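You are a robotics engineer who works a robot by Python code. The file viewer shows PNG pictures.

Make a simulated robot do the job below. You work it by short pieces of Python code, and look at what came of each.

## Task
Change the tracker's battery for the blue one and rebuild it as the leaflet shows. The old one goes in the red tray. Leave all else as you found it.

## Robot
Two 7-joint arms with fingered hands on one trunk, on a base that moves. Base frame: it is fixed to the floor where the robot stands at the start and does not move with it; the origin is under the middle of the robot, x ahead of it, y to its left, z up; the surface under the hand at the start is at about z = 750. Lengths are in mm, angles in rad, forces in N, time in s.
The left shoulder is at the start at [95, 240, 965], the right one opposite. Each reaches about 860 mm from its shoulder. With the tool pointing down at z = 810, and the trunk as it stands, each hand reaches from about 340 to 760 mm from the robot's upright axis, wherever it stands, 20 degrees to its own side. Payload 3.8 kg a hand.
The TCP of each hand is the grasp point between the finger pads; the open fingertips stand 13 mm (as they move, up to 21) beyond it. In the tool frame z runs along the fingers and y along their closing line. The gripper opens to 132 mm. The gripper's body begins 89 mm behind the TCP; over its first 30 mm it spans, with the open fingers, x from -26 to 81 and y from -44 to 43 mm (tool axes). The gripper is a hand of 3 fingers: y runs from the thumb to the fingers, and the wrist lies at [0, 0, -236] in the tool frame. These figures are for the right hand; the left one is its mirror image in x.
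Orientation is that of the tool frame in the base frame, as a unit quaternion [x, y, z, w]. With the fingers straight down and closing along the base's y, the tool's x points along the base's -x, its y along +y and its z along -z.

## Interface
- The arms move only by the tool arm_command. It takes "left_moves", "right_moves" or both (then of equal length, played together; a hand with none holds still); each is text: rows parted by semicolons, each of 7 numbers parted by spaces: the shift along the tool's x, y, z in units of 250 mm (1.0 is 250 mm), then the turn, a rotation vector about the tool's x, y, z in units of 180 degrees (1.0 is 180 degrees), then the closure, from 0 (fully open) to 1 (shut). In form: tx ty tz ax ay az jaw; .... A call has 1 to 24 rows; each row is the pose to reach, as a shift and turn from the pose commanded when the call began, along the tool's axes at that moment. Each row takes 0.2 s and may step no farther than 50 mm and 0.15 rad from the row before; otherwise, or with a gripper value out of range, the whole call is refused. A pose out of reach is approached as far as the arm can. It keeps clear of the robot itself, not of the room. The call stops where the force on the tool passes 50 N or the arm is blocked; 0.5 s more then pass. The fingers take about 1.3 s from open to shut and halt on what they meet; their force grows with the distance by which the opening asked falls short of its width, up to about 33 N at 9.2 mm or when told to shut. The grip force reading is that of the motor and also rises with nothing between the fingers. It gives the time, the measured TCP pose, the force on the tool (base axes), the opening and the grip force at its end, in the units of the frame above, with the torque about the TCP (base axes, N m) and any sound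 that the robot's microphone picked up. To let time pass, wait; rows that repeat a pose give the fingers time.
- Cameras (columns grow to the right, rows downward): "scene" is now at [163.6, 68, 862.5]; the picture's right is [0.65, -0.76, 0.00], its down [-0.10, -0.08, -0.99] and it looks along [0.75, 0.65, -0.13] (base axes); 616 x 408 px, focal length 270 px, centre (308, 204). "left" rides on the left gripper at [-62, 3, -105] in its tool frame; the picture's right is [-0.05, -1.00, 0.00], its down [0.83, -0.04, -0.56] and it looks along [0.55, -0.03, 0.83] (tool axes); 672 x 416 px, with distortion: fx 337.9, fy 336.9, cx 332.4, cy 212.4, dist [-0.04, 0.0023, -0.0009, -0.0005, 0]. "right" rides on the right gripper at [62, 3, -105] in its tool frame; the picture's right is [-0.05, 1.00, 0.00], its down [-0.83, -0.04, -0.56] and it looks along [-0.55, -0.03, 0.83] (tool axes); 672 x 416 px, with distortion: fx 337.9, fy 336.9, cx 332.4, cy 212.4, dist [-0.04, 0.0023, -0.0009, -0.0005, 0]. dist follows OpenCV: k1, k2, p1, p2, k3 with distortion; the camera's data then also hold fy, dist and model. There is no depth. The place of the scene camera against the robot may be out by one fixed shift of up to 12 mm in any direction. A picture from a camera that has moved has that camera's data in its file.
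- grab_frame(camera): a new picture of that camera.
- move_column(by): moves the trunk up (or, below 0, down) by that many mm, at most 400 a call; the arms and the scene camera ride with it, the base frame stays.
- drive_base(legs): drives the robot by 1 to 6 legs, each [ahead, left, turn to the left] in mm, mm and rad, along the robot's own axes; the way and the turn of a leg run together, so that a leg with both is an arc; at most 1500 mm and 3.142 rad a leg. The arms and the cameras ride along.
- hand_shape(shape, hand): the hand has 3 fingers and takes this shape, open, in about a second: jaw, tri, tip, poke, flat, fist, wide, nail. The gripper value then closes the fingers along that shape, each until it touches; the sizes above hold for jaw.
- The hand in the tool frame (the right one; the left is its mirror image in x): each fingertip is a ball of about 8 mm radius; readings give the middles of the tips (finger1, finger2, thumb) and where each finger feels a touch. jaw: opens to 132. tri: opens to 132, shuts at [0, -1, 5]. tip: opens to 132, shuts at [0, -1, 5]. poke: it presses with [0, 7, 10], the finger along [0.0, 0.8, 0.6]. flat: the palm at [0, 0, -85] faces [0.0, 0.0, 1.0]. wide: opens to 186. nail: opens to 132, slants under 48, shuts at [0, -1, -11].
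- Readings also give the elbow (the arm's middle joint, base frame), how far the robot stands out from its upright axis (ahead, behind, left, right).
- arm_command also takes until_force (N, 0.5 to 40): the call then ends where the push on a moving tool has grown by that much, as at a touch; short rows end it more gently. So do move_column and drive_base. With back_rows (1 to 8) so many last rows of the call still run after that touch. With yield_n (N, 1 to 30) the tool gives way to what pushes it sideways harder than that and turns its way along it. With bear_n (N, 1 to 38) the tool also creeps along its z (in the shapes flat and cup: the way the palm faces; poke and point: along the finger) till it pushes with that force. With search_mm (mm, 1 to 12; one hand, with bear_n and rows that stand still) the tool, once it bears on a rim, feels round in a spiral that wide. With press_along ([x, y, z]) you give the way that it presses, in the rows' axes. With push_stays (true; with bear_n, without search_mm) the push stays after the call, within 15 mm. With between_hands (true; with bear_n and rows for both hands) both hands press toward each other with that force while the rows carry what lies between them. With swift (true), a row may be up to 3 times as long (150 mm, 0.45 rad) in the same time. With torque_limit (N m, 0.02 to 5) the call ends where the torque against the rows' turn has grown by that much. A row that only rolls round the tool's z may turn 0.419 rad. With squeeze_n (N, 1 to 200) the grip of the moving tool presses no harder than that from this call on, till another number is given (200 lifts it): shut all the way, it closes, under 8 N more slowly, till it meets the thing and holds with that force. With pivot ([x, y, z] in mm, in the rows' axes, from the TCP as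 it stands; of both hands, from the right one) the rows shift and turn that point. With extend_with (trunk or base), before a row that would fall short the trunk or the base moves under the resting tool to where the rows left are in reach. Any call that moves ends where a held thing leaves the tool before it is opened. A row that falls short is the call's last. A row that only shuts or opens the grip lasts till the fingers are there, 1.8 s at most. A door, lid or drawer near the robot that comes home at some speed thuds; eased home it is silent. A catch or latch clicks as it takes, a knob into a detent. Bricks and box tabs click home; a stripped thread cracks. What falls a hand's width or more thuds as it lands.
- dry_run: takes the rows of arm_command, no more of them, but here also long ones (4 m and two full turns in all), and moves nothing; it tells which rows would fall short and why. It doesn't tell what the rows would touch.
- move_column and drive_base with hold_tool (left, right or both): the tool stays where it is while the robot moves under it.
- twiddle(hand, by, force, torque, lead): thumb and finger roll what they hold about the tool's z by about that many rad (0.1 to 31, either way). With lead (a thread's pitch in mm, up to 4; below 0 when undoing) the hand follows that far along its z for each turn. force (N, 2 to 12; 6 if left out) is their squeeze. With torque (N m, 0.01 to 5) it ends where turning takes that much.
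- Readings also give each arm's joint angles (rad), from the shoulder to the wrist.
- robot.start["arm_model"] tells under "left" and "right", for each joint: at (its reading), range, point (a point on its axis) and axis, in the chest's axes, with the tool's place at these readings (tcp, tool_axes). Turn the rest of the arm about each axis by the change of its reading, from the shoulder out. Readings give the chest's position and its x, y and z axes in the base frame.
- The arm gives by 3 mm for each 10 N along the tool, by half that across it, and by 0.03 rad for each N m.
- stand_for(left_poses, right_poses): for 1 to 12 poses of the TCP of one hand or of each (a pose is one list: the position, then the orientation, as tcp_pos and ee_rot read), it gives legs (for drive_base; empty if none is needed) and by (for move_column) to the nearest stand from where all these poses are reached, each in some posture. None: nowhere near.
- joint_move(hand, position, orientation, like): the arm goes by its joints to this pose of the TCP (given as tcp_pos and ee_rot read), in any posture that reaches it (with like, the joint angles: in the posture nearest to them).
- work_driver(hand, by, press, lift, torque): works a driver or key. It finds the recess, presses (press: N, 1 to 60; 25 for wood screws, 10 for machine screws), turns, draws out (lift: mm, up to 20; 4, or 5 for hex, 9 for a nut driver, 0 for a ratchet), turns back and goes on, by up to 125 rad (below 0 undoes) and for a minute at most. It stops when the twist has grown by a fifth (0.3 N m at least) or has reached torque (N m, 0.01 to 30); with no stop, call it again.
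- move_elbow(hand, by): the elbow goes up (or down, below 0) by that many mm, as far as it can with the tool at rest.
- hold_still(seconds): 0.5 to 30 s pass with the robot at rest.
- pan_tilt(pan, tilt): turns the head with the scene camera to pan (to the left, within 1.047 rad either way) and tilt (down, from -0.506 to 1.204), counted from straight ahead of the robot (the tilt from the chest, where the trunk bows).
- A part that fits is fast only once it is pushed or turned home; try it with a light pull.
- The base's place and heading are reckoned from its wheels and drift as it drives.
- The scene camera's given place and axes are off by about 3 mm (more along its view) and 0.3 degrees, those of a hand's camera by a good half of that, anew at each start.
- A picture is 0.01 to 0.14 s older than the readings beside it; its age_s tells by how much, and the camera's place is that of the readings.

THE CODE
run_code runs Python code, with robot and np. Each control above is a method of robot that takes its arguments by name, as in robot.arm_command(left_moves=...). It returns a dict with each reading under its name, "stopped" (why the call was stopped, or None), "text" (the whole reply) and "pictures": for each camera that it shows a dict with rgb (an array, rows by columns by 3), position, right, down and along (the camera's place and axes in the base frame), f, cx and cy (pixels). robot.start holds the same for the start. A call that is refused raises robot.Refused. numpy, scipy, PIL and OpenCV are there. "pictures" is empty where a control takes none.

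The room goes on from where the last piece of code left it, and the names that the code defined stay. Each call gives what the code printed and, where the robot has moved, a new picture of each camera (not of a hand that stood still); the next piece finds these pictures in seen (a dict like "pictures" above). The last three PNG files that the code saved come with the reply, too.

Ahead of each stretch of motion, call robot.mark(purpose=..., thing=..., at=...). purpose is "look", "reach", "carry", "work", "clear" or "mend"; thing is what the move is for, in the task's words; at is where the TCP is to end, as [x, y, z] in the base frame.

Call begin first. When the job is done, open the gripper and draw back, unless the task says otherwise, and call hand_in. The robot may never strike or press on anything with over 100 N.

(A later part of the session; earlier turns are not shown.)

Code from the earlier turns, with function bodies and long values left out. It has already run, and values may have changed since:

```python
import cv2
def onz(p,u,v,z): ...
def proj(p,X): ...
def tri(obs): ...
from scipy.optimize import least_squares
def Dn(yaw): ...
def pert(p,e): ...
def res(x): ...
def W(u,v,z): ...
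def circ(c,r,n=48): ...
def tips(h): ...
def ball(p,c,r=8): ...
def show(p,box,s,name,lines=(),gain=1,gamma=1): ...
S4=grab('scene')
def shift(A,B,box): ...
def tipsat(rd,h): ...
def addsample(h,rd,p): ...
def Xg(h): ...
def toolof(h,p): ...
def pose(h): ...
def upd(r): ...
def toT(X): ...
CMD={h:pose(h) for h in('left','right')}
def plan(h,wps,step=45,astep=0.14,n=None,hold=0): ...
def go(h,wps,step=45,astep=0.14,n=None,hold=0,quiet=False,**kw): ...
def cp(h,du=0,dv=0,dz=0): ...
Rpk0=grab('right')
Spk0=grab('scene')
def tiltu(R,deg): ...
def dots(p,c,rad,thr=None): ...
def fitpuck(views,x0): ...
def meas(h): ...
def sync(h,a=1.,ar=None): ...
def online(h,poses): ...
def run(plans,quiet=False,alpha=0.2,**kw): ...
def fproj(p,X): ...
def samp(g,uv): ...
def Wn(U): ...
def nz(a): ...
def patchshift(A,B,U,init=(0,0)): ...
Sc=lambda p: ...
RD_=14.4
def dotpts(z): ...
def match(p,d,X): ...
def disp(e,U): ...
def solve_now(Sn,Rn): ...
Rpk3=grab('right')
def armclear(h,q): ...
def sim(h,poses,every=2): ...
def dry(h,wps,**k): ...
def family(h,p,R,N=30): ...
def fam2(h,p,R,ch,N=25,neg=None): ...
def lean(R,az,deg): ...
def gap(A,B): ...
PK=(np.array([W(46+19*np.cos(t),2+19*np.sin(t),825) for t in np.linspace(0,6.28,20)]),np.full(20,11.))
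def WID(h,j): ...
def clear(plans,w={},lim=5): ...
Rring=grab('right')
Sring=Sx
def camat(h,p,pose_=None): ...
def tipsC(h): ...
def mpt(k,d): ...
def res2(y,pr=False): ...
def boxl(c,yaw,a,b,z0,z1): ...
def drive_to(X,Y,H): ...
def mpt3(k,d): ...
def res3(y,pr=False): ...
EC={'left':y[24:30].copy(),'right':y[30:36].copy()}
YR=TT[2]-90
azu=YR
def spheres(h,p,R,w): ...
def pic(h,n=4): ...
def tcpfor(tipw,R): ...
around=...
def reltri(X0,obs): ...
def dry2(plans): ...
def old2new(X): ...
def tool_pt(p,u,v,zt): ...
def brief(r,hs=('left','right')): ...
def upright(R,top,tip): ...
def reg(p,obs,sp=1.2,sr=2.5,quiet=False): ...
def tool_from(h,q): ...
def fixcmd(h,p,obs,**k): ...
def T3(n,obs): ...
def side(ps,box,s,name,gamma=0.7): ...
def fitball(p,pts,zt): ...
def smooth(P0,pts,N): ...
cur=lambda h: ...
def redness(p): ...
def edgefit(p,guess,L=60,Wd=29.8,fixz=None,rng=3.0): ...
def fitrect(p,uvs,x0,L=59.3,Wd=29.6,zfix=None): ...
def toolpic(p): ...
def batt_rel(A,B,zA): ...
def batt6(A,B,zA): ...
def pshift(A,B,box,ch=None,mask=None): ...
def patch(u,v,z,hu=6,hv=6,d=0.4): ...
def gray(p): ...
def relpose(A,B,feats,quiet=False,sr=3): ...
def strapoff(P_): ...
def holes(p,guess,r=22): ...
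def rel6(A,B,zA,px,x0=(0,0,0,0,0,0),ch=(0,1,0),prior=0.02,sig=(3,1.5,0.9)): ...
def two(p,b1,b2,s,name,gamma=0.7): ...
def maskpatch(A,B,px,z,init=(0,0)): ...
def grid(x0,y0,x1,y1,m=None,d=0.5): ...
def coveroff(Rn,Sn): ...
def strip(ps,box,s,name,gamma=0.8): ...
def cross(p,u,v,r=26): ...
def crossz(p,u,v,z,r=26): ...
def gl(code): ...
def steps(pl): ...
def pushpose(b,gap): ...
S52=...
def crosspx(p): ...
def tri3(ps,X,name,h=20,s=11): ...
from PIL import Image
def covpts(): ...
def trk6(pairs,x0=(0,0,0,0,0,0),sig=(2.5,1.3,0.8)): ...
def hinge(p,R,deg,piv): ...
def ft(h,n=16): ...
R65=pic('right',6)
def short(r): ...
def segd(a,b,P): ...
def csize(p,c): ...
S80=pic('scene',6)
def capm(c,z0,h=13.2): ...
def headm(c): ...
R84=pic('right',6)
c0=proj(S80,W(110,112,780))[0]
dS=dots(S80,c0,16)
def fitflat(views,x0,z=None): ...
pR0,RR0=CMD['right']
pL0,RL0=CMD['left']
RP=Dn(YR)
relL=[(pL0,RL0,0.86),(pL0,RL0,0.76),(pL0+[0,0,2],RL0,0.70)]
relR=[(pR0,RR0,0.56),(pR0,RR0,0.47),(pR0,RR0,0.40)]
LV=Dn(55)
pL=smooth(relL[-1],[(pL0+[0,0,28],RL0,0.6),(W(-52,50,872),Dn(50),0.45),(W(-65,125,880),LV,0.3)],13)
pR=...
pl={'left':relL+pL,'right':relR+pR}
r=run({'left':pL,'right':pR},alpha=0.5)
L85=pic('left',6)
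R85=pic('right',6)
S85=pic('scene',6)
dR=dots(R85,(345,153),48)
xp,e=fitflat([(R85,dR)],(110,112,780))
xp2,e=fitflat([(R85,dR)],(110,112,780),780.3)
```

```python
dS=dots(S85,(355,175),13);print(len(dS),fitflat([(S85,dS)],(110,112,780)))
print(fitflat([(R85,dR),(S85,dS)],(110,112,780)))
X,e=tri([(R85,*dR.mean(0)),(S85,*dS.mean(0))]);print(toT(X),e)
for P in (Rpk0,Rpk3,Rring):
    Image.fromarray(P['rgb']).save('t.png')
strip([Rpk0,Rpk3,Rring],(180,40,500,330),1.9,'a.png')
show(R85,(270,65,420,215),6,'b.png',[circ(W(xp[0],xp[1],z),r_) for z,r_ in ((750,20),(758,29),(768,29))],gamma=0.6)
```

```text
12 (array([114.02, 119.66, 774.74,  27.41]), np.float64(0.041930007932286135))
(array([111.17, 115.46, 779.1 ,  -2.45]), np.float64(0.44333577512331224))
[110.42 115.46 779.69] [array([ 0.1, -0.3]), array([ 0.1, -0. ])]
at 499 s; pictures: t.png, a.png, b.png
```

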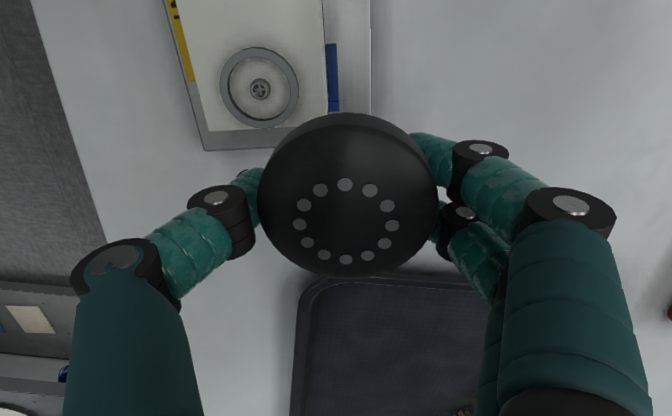

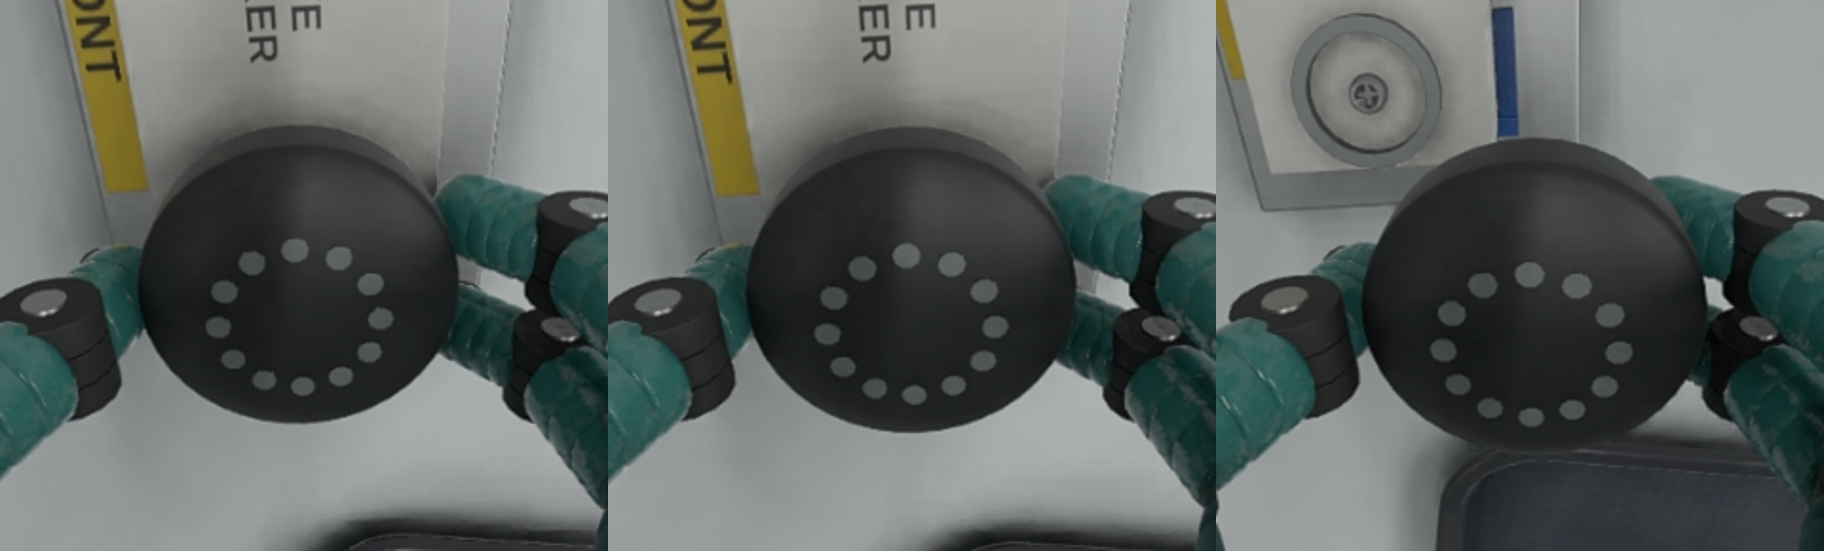

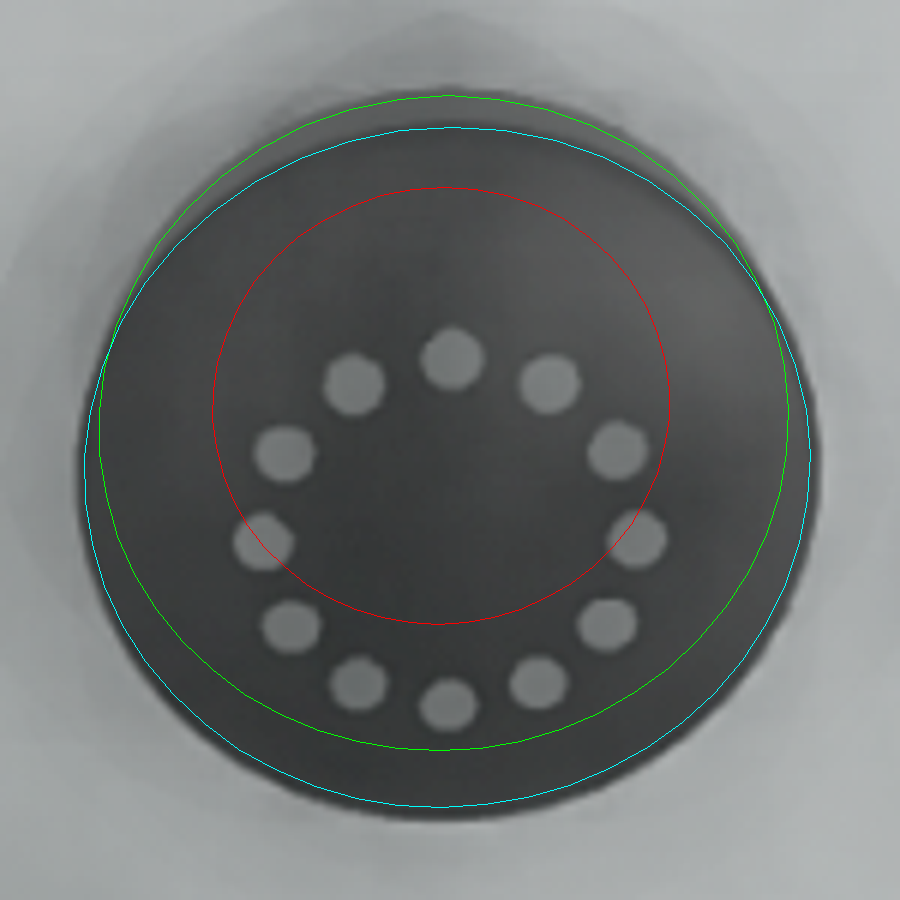

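```python
RD_=14.0
print(fitflat([(R85,dR)],(110,112,780)))
d0=dots(Rpk0,(338,208),58);P0=pert(Rpk0,EC['right']);print(fitflat([(P0,d0)],(46,0,840)))
g=W(110.9,114.4,771.5)
rows=smooth(cur('right'),[(g+[0,0,14],RP,0.38),(g,RP,0.43)],9)+[(g,RP,j) for j in (0.48,0.52,0.56,0.62,0.7,0.7,0.7)]
r=run({'right':rows},squeeze_n=18,alpha=0)
R86=pic('right',6);S86=pic('scene',6)
dR=dots(R86,(338,200),58);print(len(dR),fitpuck([(R86,dR)],[111,115,780,0,0,-2.4]))
```

```text
(array([110.8 , 115.4 , 779.95,  -2.44]), np.float64(0.04177414369243365))
(array([ 46.72,   0.98, 840.56,  30.16]), np.float64(0.1158925760887811))
right cmd [110.9 114.4 771.5] meas-cmd [ 0.08 -1.23 -0.37] deg 0.21
t=502.5
 right p=[445.5 186.2 771.1] uvz=[110.98 113.17 771.13] z=[-0.002, 0.001, -1.0] yaw=-72.37 Fuvz=[0.06 0.02 0.17] Tuvz=[-0.02 -0.    0.02] w=49.8 ff=17.3 q=[ 1.43  0.23 -1.46  1.09  1.4  -1.28  0.36] tips=[[11.9, 32.8, 4.4], [-11.3, 33.2, 4.7], [0.3, -33.5, 4.5]]
  | right_touch: [[9.3, 28.6, 5.9], [-10.3, 28.0, 5.7], [0.7, -26.4, 4.1]]
12 (array([110.69, 116.16, 779.48,  -0.02,  -0.25,  -2.9 ]), np.float64(0.06657257666189752))
at 503 s; pictures: scene, right
```

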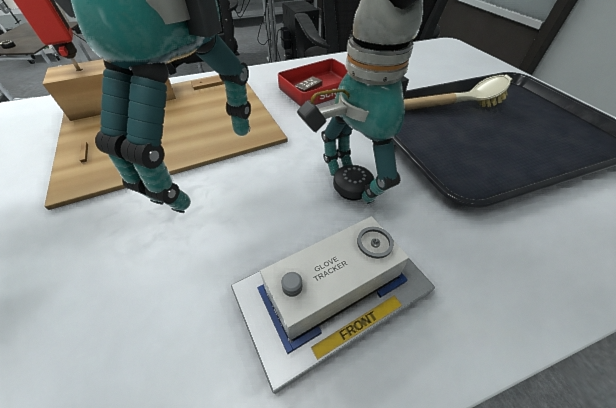

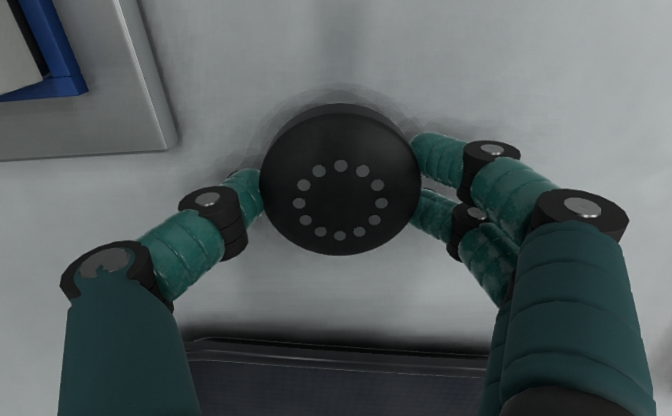

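```python
p=CMD['right'][0];hov=W(46.6,-1.6,840.5)
pR=smooth(cur('right'),[(p+[0,0,30],RP,0.7),(W(92,80,846),RP,0.7),(W(52,8,850),RP,0.7),(hov,RP,0.7)],16)
pl={'right':pR+[pR[-1]]};assert steps(pl) and clear(pl,{'right':60})[0]
robot.mark(purpose='carry',thing='black puck',at=W(46.6,-1.6,832).tolist())
r=run(pl,alpha=0.5)
R87=pic('right',6);S87=pic('scene',6);L87=pic('left',6)
dR=dots(R87,(338,200),58);xq,e=fitpuck([(R87,dR)],[46,0,849,0,0,-2.9]);print(len(dR),xq,e,xq[:3]-toT(hov))
side([Rpk0,R87],(160,0,520,280),3,'a.png',gamma=0.7)
show(L87,(280,290,420,400),8,'b.png',gamma=0.6)
```

```text
right 17 max step 16 mm 0.000 rad total turn 0
gaps [44, 44, 43, 42, 43, 47, 47, 40, 40, 42, 47, 52, 58, 63, 67, 69, 69]
right cmd [ 46.6  -1.6 840.5] meas-cmd [-0.72 -0.12 -1.2 ] deg 0.23
t=506.0
 right p=[316.2 213.1 839.3] uvz=[ 45.88  -1.72 839.3 ] z=[-0.003, 0.0, -1.0] yaw=-72.35 Fuvz=[ 0.76 -0.24 -0.2 ] Tuvz=[0.   0.   0.01] w=49.7 ff=17.9 q=[ 1.47  0.51 -1.46  1.86  1.35 -1.39  0.85] tips=[[11.9, 32.8, 4.4], [-11.3, 33.2, 4.7], [0.7, -32.0, 4.0]]
  | right_touch: [[9.4, 29.2, 5.5], [-10.2, 27.6, 6.0], [1.6, -26.7, 4.1]]
12 [ 46.03   0.22 847.69   0.04  -0.27  -2.99] 0.05815907220852672 [-0.57  1.82  7.19]
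at 506 s; pictures: scene, right, b.png
```

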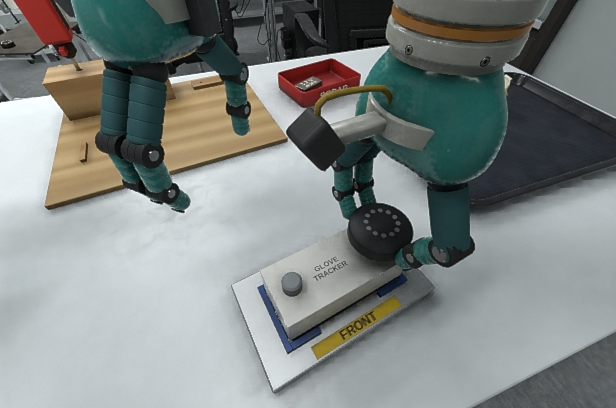

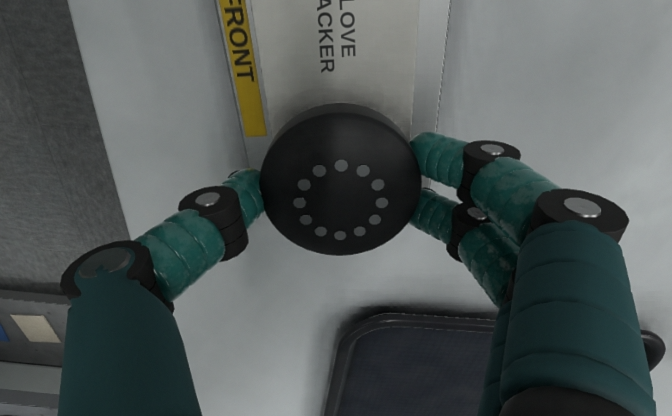

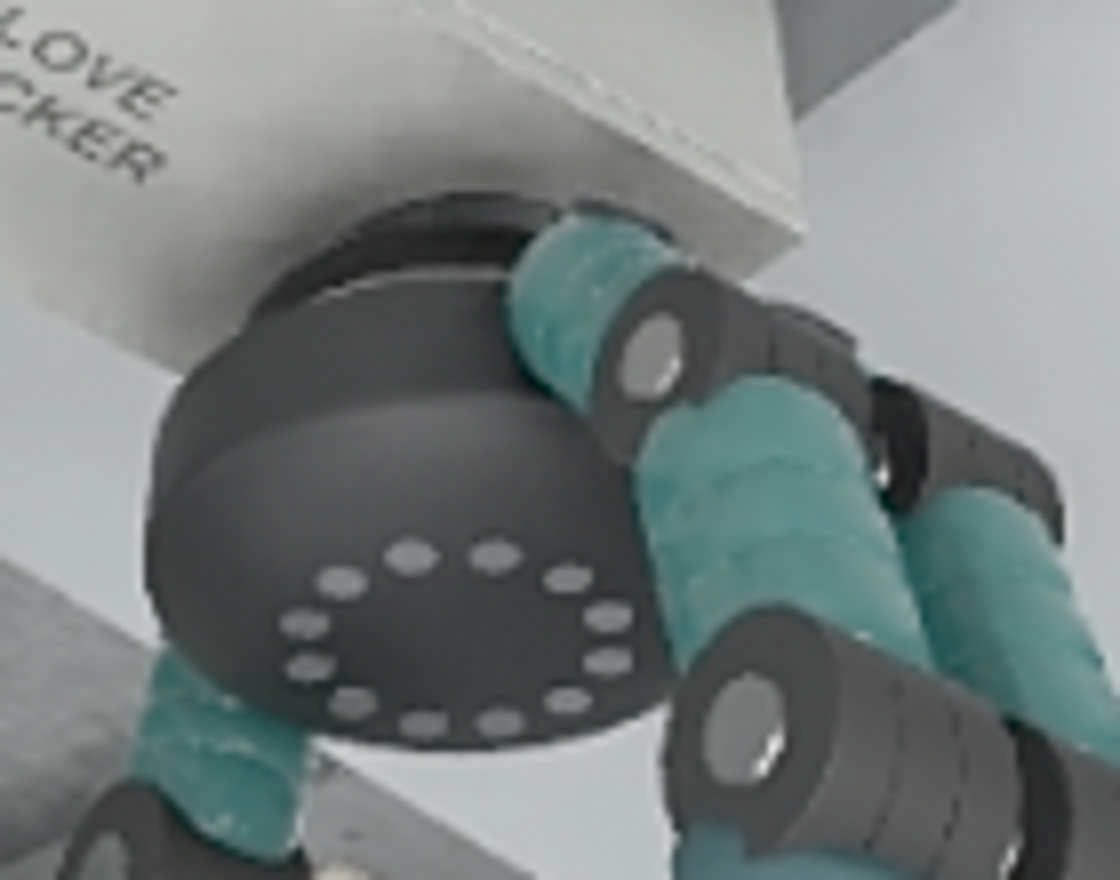

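```python
P0=pert(Rpk0,EC['right']);x0=fitpuck([(P0,d0)],[46,0,840,0,0,0])[0];print('seated',x0)
# lettering patch in the right camera
U=np.array([(u,v,809.6) for u in np.arange(7,22,0.3) for v in np.arange(-10,10,0.3)])
uv=fproj(P0,Wn(U));U=U[uv[:,1]>2];print(len(U))
d,e,uvm=patchshift(P0,R87,U);print(d,e)
c0=U.mean(0);sh=toT(onz(R87,*(proj(R87,W(*c0))[0]+d),809.6))-c0;print('cover seen shifted by',sh,'puck - seat',xq[:3]-x0[:3]-sh)
# ring in the still cameras
def ringfit(P):
    g=cv2.GaussianBlur(P['rgb'].astype(float).mean(2),(0,0),0.6);a=np.radians(np.arange(0,360,5))
    def val(x,r,z): return samp(g,proj(P,Wn(np.stack([x[0]+r*np.cos(a),x[1]+r*np.sin(a),z+0*a],1))))
    def f(x):
        v=np.r_[val(x,15.2,812.6),val(x,16,812.6),val(x,16.8,812.6)];return v-np.median(v)
    return least_squares(f,[46.2,0.],loss='soft_l1',f_scale=5,diff_step=1e-2).x
around(L85,W(46.2,0,812),30,12,'a.png',[circ(W(46.2,0,812.6),18),circ(W(46.2,0,812.6),14)])
around(S85,W(46.2,0,812),26,14,'b.png',[circ(W(46.2,0,812.6),18),circ(W(46.2,0,812.6),14)])
dL=dots(L87,(337,370),25);dS=dots(S87,(382,221),21);print(len(dL),len(dS))
print(fitpuck([(L87,dL),(S87,dS)],[46,0,848,0,0,-3]))
```

```text
seated [ 46.8    0.98 840.43  -0.39  -0.3    0.06]
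3350
[1.76 2.65] 0.0631635663718851
cover seen shifted by [ 1.02  0.63 -0.  ] puck - seat [-1.79 -1.39  7.25]
a.png (np.int64(307), np.int64(298), np.int64(367), np.int64(358)) 12
b.png (np.int64(349), np.int64(216), np.int64(401), np.int64(268)) 14
12 12
(array([ 45.41,  -0.94, 848.06,  -2.33,  -0.92,  -4.32]), np.float64(1.1590458993978079))
at 506 s; pictures: a.png, b.png
```

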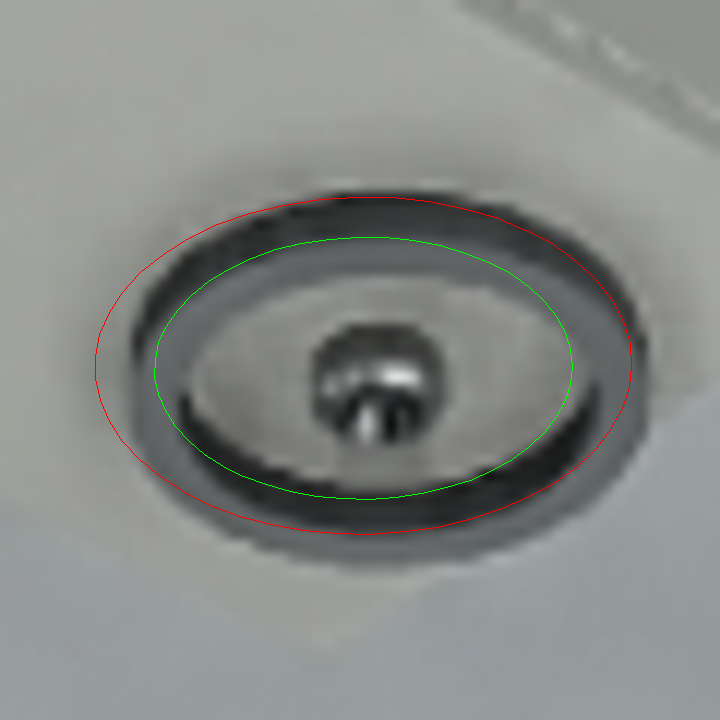

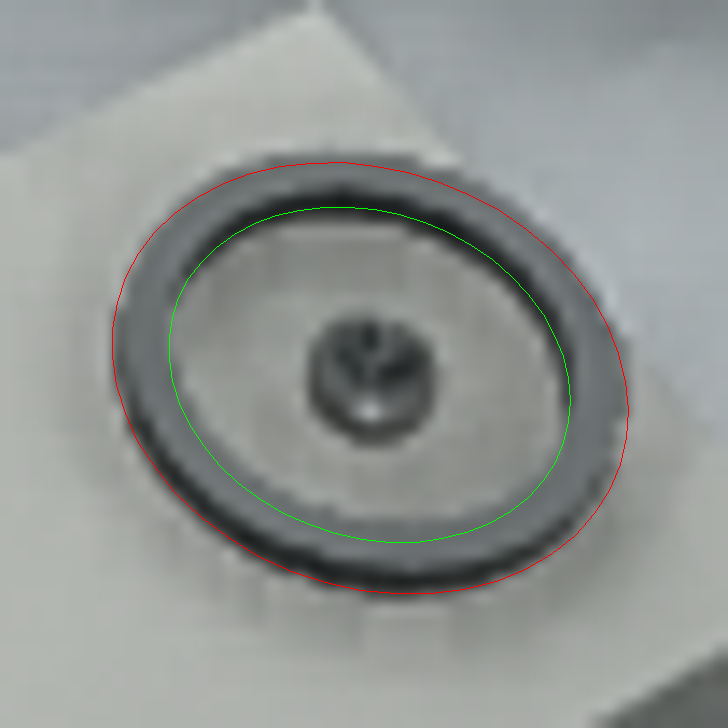

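```python
X0=W(46.2,0,812.6)
def ctr(P,d):
    x=fitflat([(P,d)],(46,0,848))[0];return proj(P,W(*x[:3]))[0]
a=proj(L85,X0)[0]+np.array([27,34])/12;b=proj(S85,X0)[0]+np.array([4,-15])/14
print(pshift(L85,L87,(240,265,305,315)),pshift(S85,S87,(270,255,345,300)))
sL=pshift(L85,L87,(240,265,305,315))[0];sS=pshift(S85,S87,(270,255,345,300))[0]
print(reltri(X0,[(L87,a+sL,ctr(L87,dL)),(S87,b+sS,ctr(S87,dS))]))
```

```text
(array([-0.12,  0.05]), np.float64(0.134)) (array([0.  , 0.02]), np.float64(0.096))
(array([-1.78, -1.42, 33.81]), [array([-0., -0.]), array([ 0., -0.])])
at 506 s; pictures: none, as the robot has not moved
```

```python
r=go('right',[(cp('right',1.9,1.5,-1.8),CMD['right'][1],0.7)],n=3,hold=1,alpha=0)
def puckoff():
    global R88,S88,L88
    R88=pic('right',6);S88=pic('scene',6);L88=pic('left',6)
    dR=dots(R88,(338,200),58);xq,e=fitpuck([(R88,dR)],[46,0,845,0,0,-2.9])
    d,e,uvm=patchshift(P0,R88,U);sh=toT(onz(R88,*(proj(R88,W(*c0))[0]+d),809.6))-c0;print('R: puck - seat',xq[:3]-x0[:3]-sh,xq[3:],e)
    cL=proj(L88,W(46,0,844))[0]+[2,3];cS=proj(S88,W(46,0,844))[0]
    dL=dots(L88,cL,26);dS=dots(S88,cS,21);sL=pshift(L85,L88,(240,265,305,315))[0];sS=pshift(S85,S88,(270,255,345,300))[0]
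    print('L+S:',len(dL),len(dS),sL,sS,reltri(X0,[(L88,a+sL,ctr(L88,dL)),(S88,b+sS,ctr(S88,dS))]))
puckoff()
```

```text
right cmd [ 48.14  -0.16 838.1 ] meas-cmd [ 0.83  0.86 -0.53] deg 0.18
t=507.0
 right p=[319.5 210.9 837.6] uvz=[ 48.97   0.69 837.57] z=[-0.005, -0.0, -1.0] yaw=-72.28 Fuvz=[-0.26  0.5  -0.5 ] Tuvz=[-0.03  0.03  0.01] w=49.7 ff=18.2 q=[ 1.47  0.51 -1.46  1.84  1.35 -1.39  0.84] tips=[[11.9, 32.8, 4.4], [-11.3, 33.2, 4.7], [0.7, -32.0, 4.0]]
  | right_touch: [[9.2, 28.5, 6.3], [-9.9, 28.8, 5.1], [1.6, -26.1, 4.1]]
R: puck - seat [0.98 1.4  5.41] [ 0.07 -0.23 -2.94] 0.05201070633423912
L+S: 12 12 [-0.05  0.01] [0. 0.] (array([-0.56,  0.57, 33.21]), [array([0.7, 0.7]), array([-0.5,  0.6])])
at 507 s; pictures: scene, right
```

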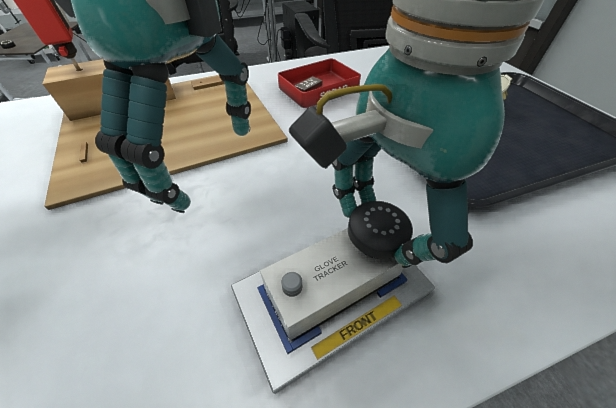

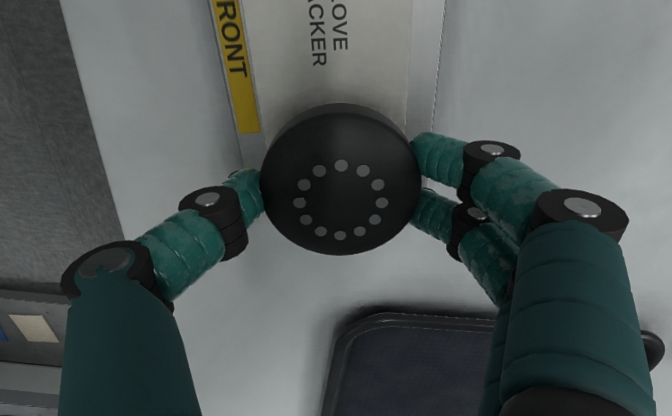

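```python
qL=pshift(L87,L88,(312,354,362,384))[0];qS=pshift(S87,S88,(362,204,402,238))[0];print(qL,qS)
print(reltri(X0,[(L88,a+sL,ctr(L87,dL)+qL),(S88,b+sS,ctr(S87,dS)+qS)]))
```

```text
[ 5.39 -2.37] [-0.15 -2.05]
(array([ 0.88,  1.37, 32.1 ]), [array([-0.2, -0.2]), array([ 0.1, -0.2])])
at 507 s; pictures: none, as the robot has not moved
```

```python
R=CMD['right'][1]
rows=[(cp('right',du,dv,dz),R,0.7) for du,dv,dz in [(-0.6,-0.9,-0.4),(-0.8,-1.2,-1.2),(-0.8,-1.2,-2.4),(-0.8,-1.2,-3.7),(-0.8,-1.2,-5),(-0.8,-1.2,-6.3),(-0.8,-1.2,-7.6),(-0.8,-1.2,-8.9),(-0.8,-1.2,-10),(-0.8,-1.2,-11)]]
robot.mark(purpose='work',thing='black puck (press onto the ring)',at=cp('right',-0.8,-1.2,-5.4).tolist())
r=run({'right':rows},until_force=13,alpha=0)
puckoff()
show(L88,(280,290,420,400),8,'b.png',gamma=0.6)
```

```text
right cmd [ 47.34  -1.36 827.1 ] meas-cmd [0.01 0.1  4.56] deg 0.25
t=509.2
 right p=[317.1 211.8 831.7] uvz=[ 47.35  -1.26 831.66] z=[0.002, 0.001, -1.0] yaw=-72.39 Fuvz=[ 1.34 -0.74  9.3 ] Tuvz=[ 0.02  0.03 -0.02] w=49.7 ff=17.6 q=[ 1.46  0.5  -1.47  1.84  1.33 -1.39  0.85] tips=[[11.9, 32.8, 4.4], [-11.3, 33.2, 4.7], [-0.5, -33.6, 4.5]]
  | right_touch: [[8.9, 28.9, 6.6], [-9.7, 28.3, 5.7], [1.2, -26.8, 4.4]]
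  | heard: snap
R: puck - seat [ 1.09 -0.27 -4.88] [-0.09  0.14 -3.08] 0.03034838011444226
L+S: 12 12 [ 0.46 -0.  ] [ 0.   -0.17] (array([-0.23, -0.06, 27.29]), [array([-0.4, -0.4]), array([ 0.3, -0.3])])
at 509 s; pictures: scene, right, b.png
```

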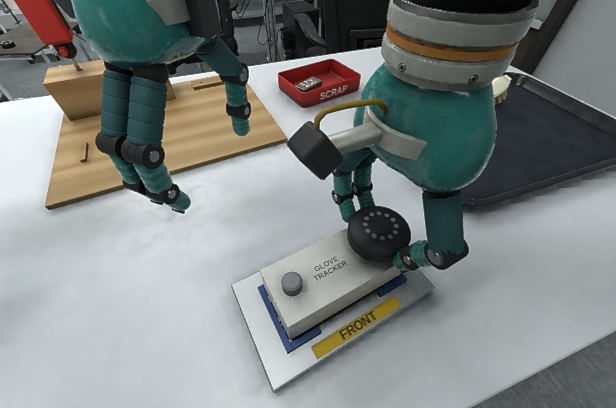

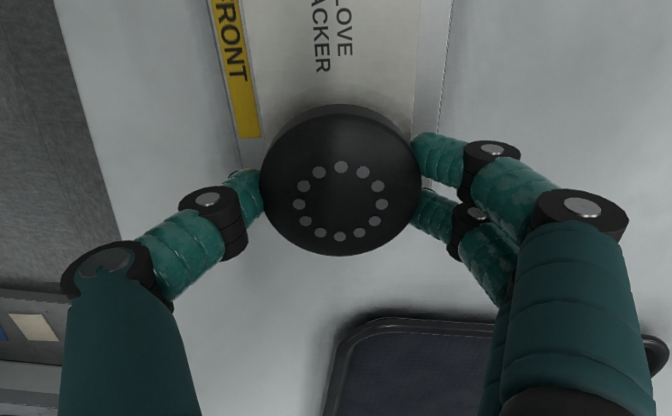

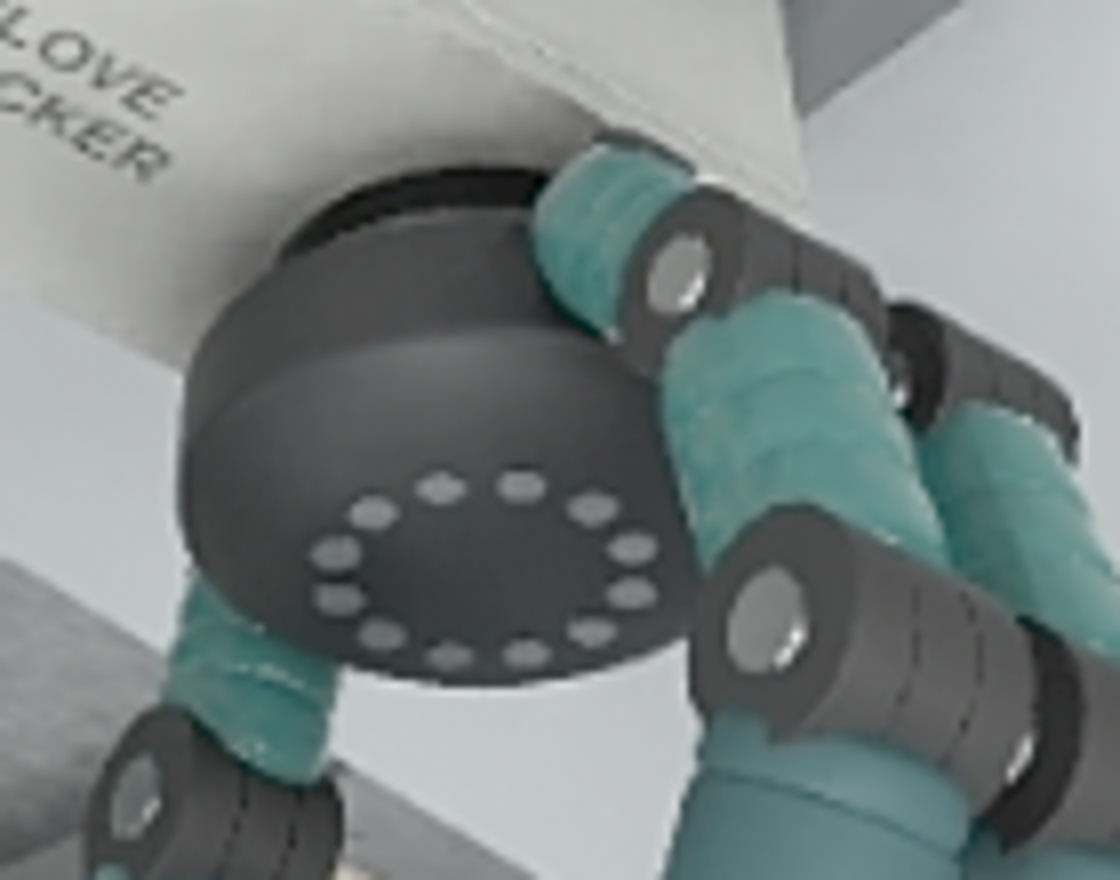

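```python
R=CMD['right'][1]
robot.mark(purpose='work',thing='black puck (light pull to check the fit)',at=cp('right',0,0,6.6).tolist())
r=run({'right':[(cp('right',0,0,dz),R,0.7) for dz in (2.5,4.6,5.8,6.6,6.6,6.6,6.6)]},alpha=0)
Lp=pic('left',6);Sp=pic('scene',6)
print('puck moved',pshift(L88,Lp,(315,345,365,375)),'cover end moved',pshift(L88,Lp,(362,292,388,318)),'text',pshift(L88,Lp,(260,283,305,315)))
```

```text
right cmd [ 47.34  -1.36 833.7 ] meas-cmd [ 0.76  0.38 -0.98] deg 0.29
t=510.7
 right p=[317.6 211.2 832.7] uvz=[ 48.1   -0.98 832.72] z=[0.003, -0.002, -1.0] yaw=-72.31 Fuvz=[-0.89  0.89 -2.28] Tuvz=[ 0.04  0.03 -0.03] w=49.7 ff=17.6 q=[ 1.46  0.5  -1.47  1.85  1.33 -1.39  0.85] tips=[[11.7, 33.8, 5.0], [-11.3, 33.2, 4.7], [-0.3, -31.8, 4.3]]
  | right_touch: [[8.5, 28.7, 6.1], [-9.3, 27.8, 6.1], [1.3, -26.7, 4.1]]
puck moved (array([-1.65,  0.59]), np.float64(0.016)) cover end moved (array([-1.41,  1.35]), np.float64(0.03)) text (array([-1.26,  0.36]), np.float64(0.016))
at 511 s; pictures: scene
```

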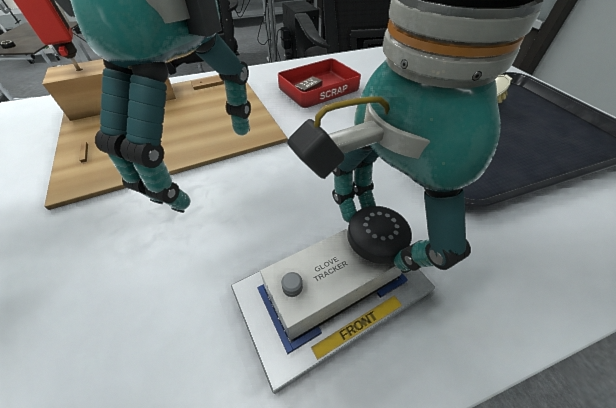

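```python
p,R=CMD['right'];q=p+[0,0,-2.8]
rel=[(p+[0,0,-1.6],R,0.7),(q,R,0.7),(q,R,0.6),(q,R,0.5),(q,R,0.40)]
pR=smooth(rel[-1],[(q+[0,0,45],R,0.28),(W(110,-10,915),R,0.1),(W(165,-15,930),R,0.0)],13)
pL=smooth(cur('left'),[(W(-90,150,930),CMD['left'][1],0.0)],13)
pl={'left':pL,'right':pR};assert steps({'right':rel+pR}) and clear(pl)[0] and dry2(pl)
robot.mark(purpose='clear',thing='black puck',at=pR[-1][0].tolist())
r=run({'right':rel},alpha=0,quiet=True);print(r['stopped'],r.get('heard'),r['right_grip_width'])
assert not r['stopped']
r=run(pl,alpha=0.5)
S90=pic('scene',8);L90=pic('left',6);R90=pic('right',6)
Image.fromarray(S90['rgb']).resize((1540,1020),Image.LANCZOS).save('S90.png')
strip([S4,S52,S90],(215,185,450,400),2.7,'a.png')
```

```text
right 18 max step 18 mm 0.000 rad total turn 0
gaps [73, 71, 70, 69, 79, 92, 106, 120, 136, 153, 166, 174, 177]
['every row is in reach']
None None 76.8
left cmd [-90. 150. 930.] meas-cmd [ 0.96 -0.04 -0.57] deg 0.26
right cmd [165. -15. 930.] meas-cmd [1.05 0.35 1.11] deg 0.24
t=515.8
 left p=[419.5 387.8 929.4] uvz=[-89.04 149.96 929.43] z=[0.003, -0.005, -1.0] yaw=54.70 Fuvz=[ 0.11  1.01 -0.7 ] Tuvz=[-0.01  0.    0.01] w=131.2 ff=0.0 q=[ 1.08  1.18 -0.89  2.24 -1.67  1.66  1.14] tips=[[-12.3, 74.6, 4.5], [12.1, 73.8, 5.1], [-0.1, -75.5, 4.2]]
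 right p=[340.6  94.7 931.1] uvz=[166.05 -14.65 931.11] z=[0.002, -0.002, -1.0] yaw=-72.32 Fuvz=[ 0.13 -0.25 -0.8 ] Tuvz=[-0.01 -0.02 -0.01] w=131.8 ff=0.1 q=[ 1.55  0.8  -1.32  1.83  1.55 -1.49  0.53] tips=[[11.9, 74.1, 5.0], [-11.7, 73.9, 5.3], [-0.7, -75.1, 4.3]]
at 516 s; pictures: scene, right, left, S90.png, a.png
```

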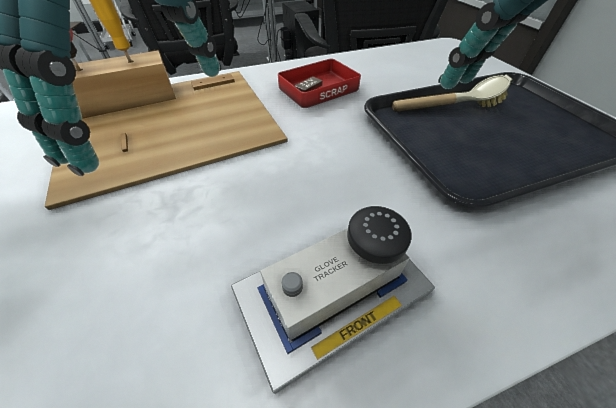

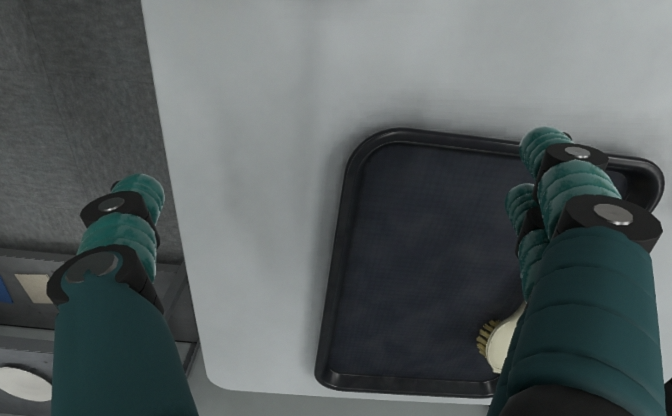

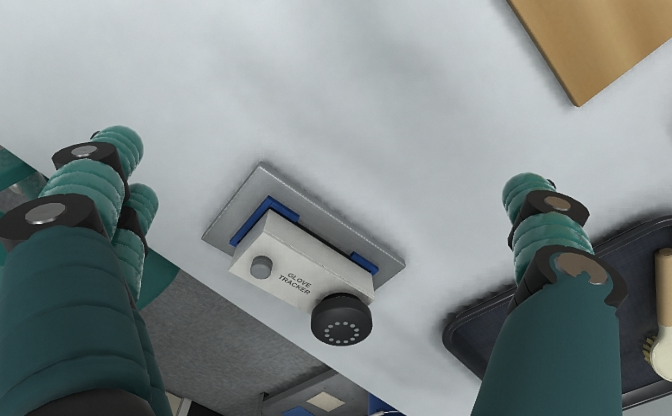

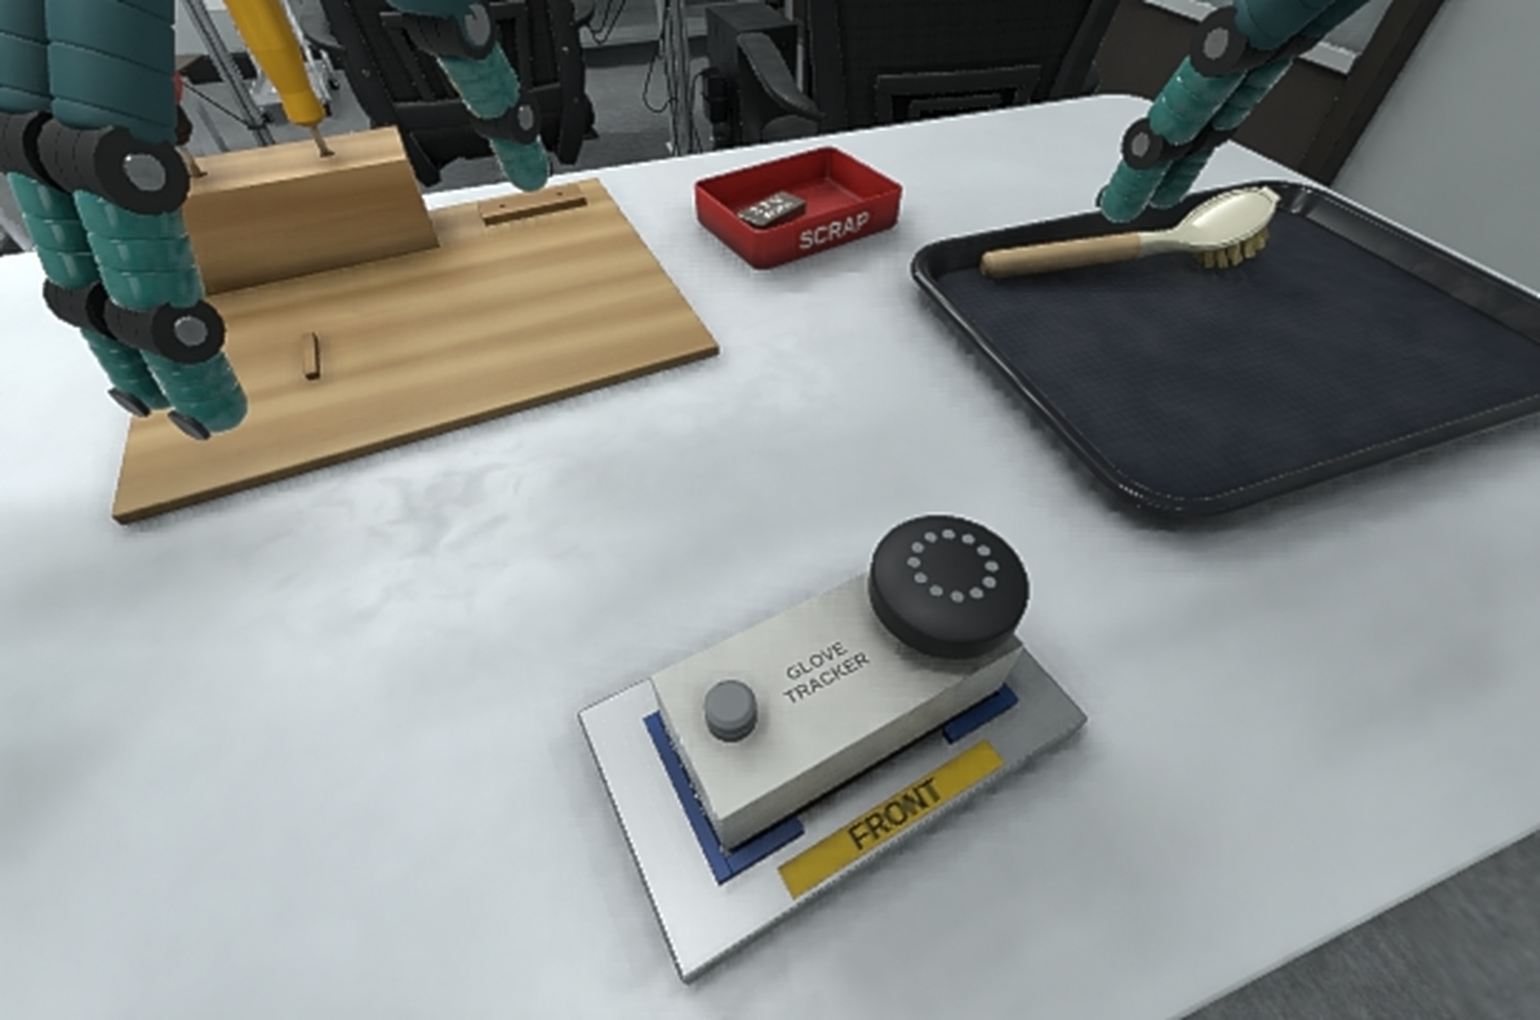

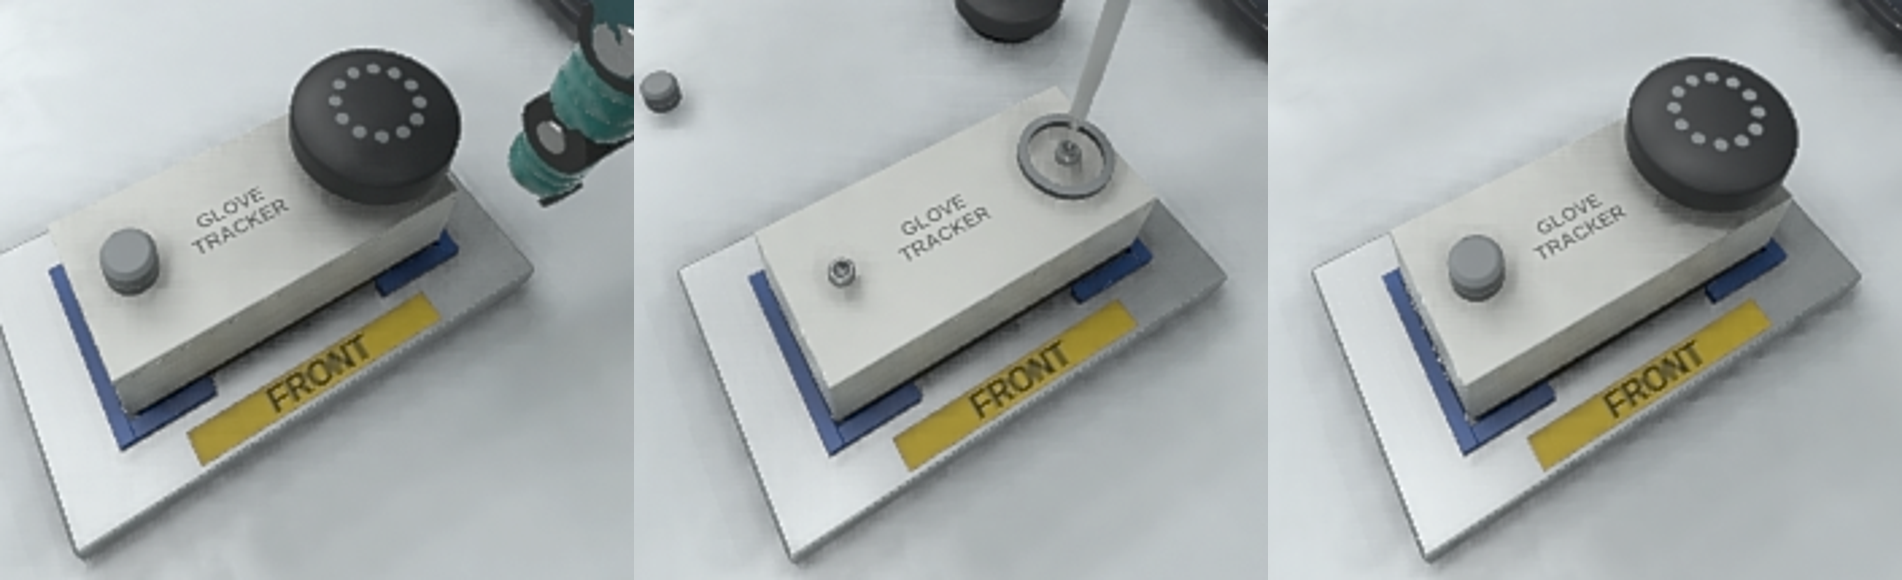

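```python
print('cover vs seated: text',pshift(S52,S90,(310,255,352,283)),'front right corner',pshift(S85,S90,(392,262,415,282)),'cradle',pshift(S52,S90,(310,298,405,360)))
cL=proj(L90,W(46,0,840))[0]+[2,3];dL=dots(L90,cL,21);dS=dots(S90,(381,226),21);print(len(dL),len(dS),fitflat([(S90,dS)],(46,0,840)),fitflat([(L90,dL)],(46,0,840)))
side([S85],(20,0,380,120),4,'a.png',gamma=0.9)
show(L90,(195,150,415,355),5,'b.png',gamma=0.8)
side([R65,R84],(150,0,672,60),2.8,'c.png')
```

```text
cover vs seated: text (array([ 0.34, -0.31]), np.float64(0.313)) front right corner (array([0.43, 1.91]), np.float64(0.524)) cradle (array([ 0.09, -0.29]), np.float64(0.014))
12 12 (array([ 45.69,  -0.62, 841.55,  26.68]), np.float64(0.05635462684597972)) (array([ 46.84,   1.44, 841.84,  26.96]), np.float64(0.04519147011231083))
at 516 s; pictures: a.png, b.png, c.png
```

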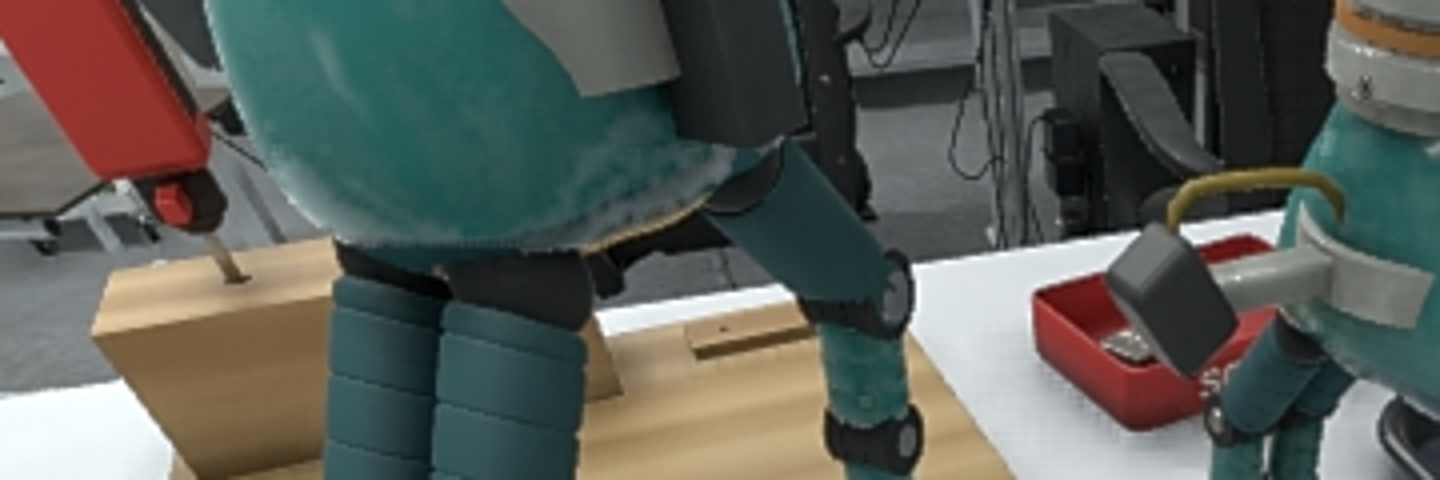

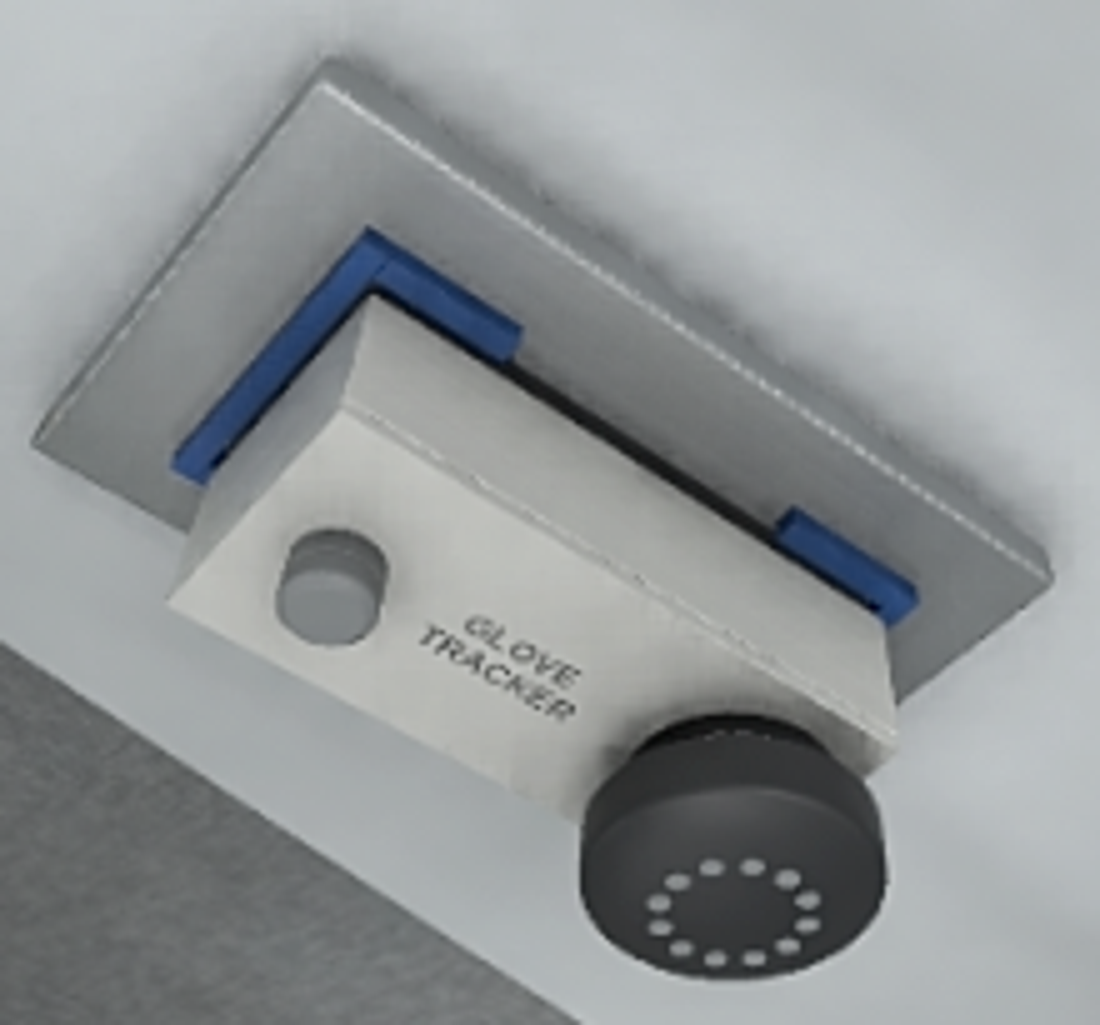

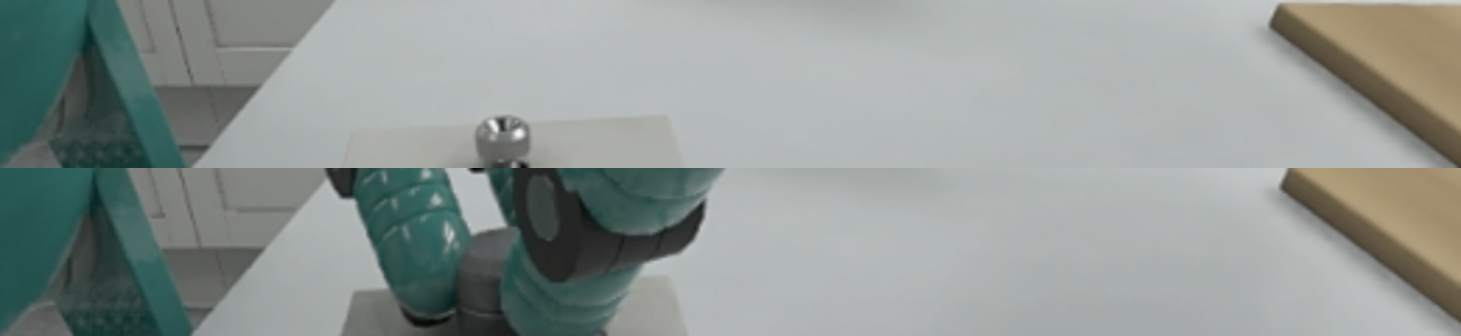

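Request:
hand_in()

```text
Handed in.
```

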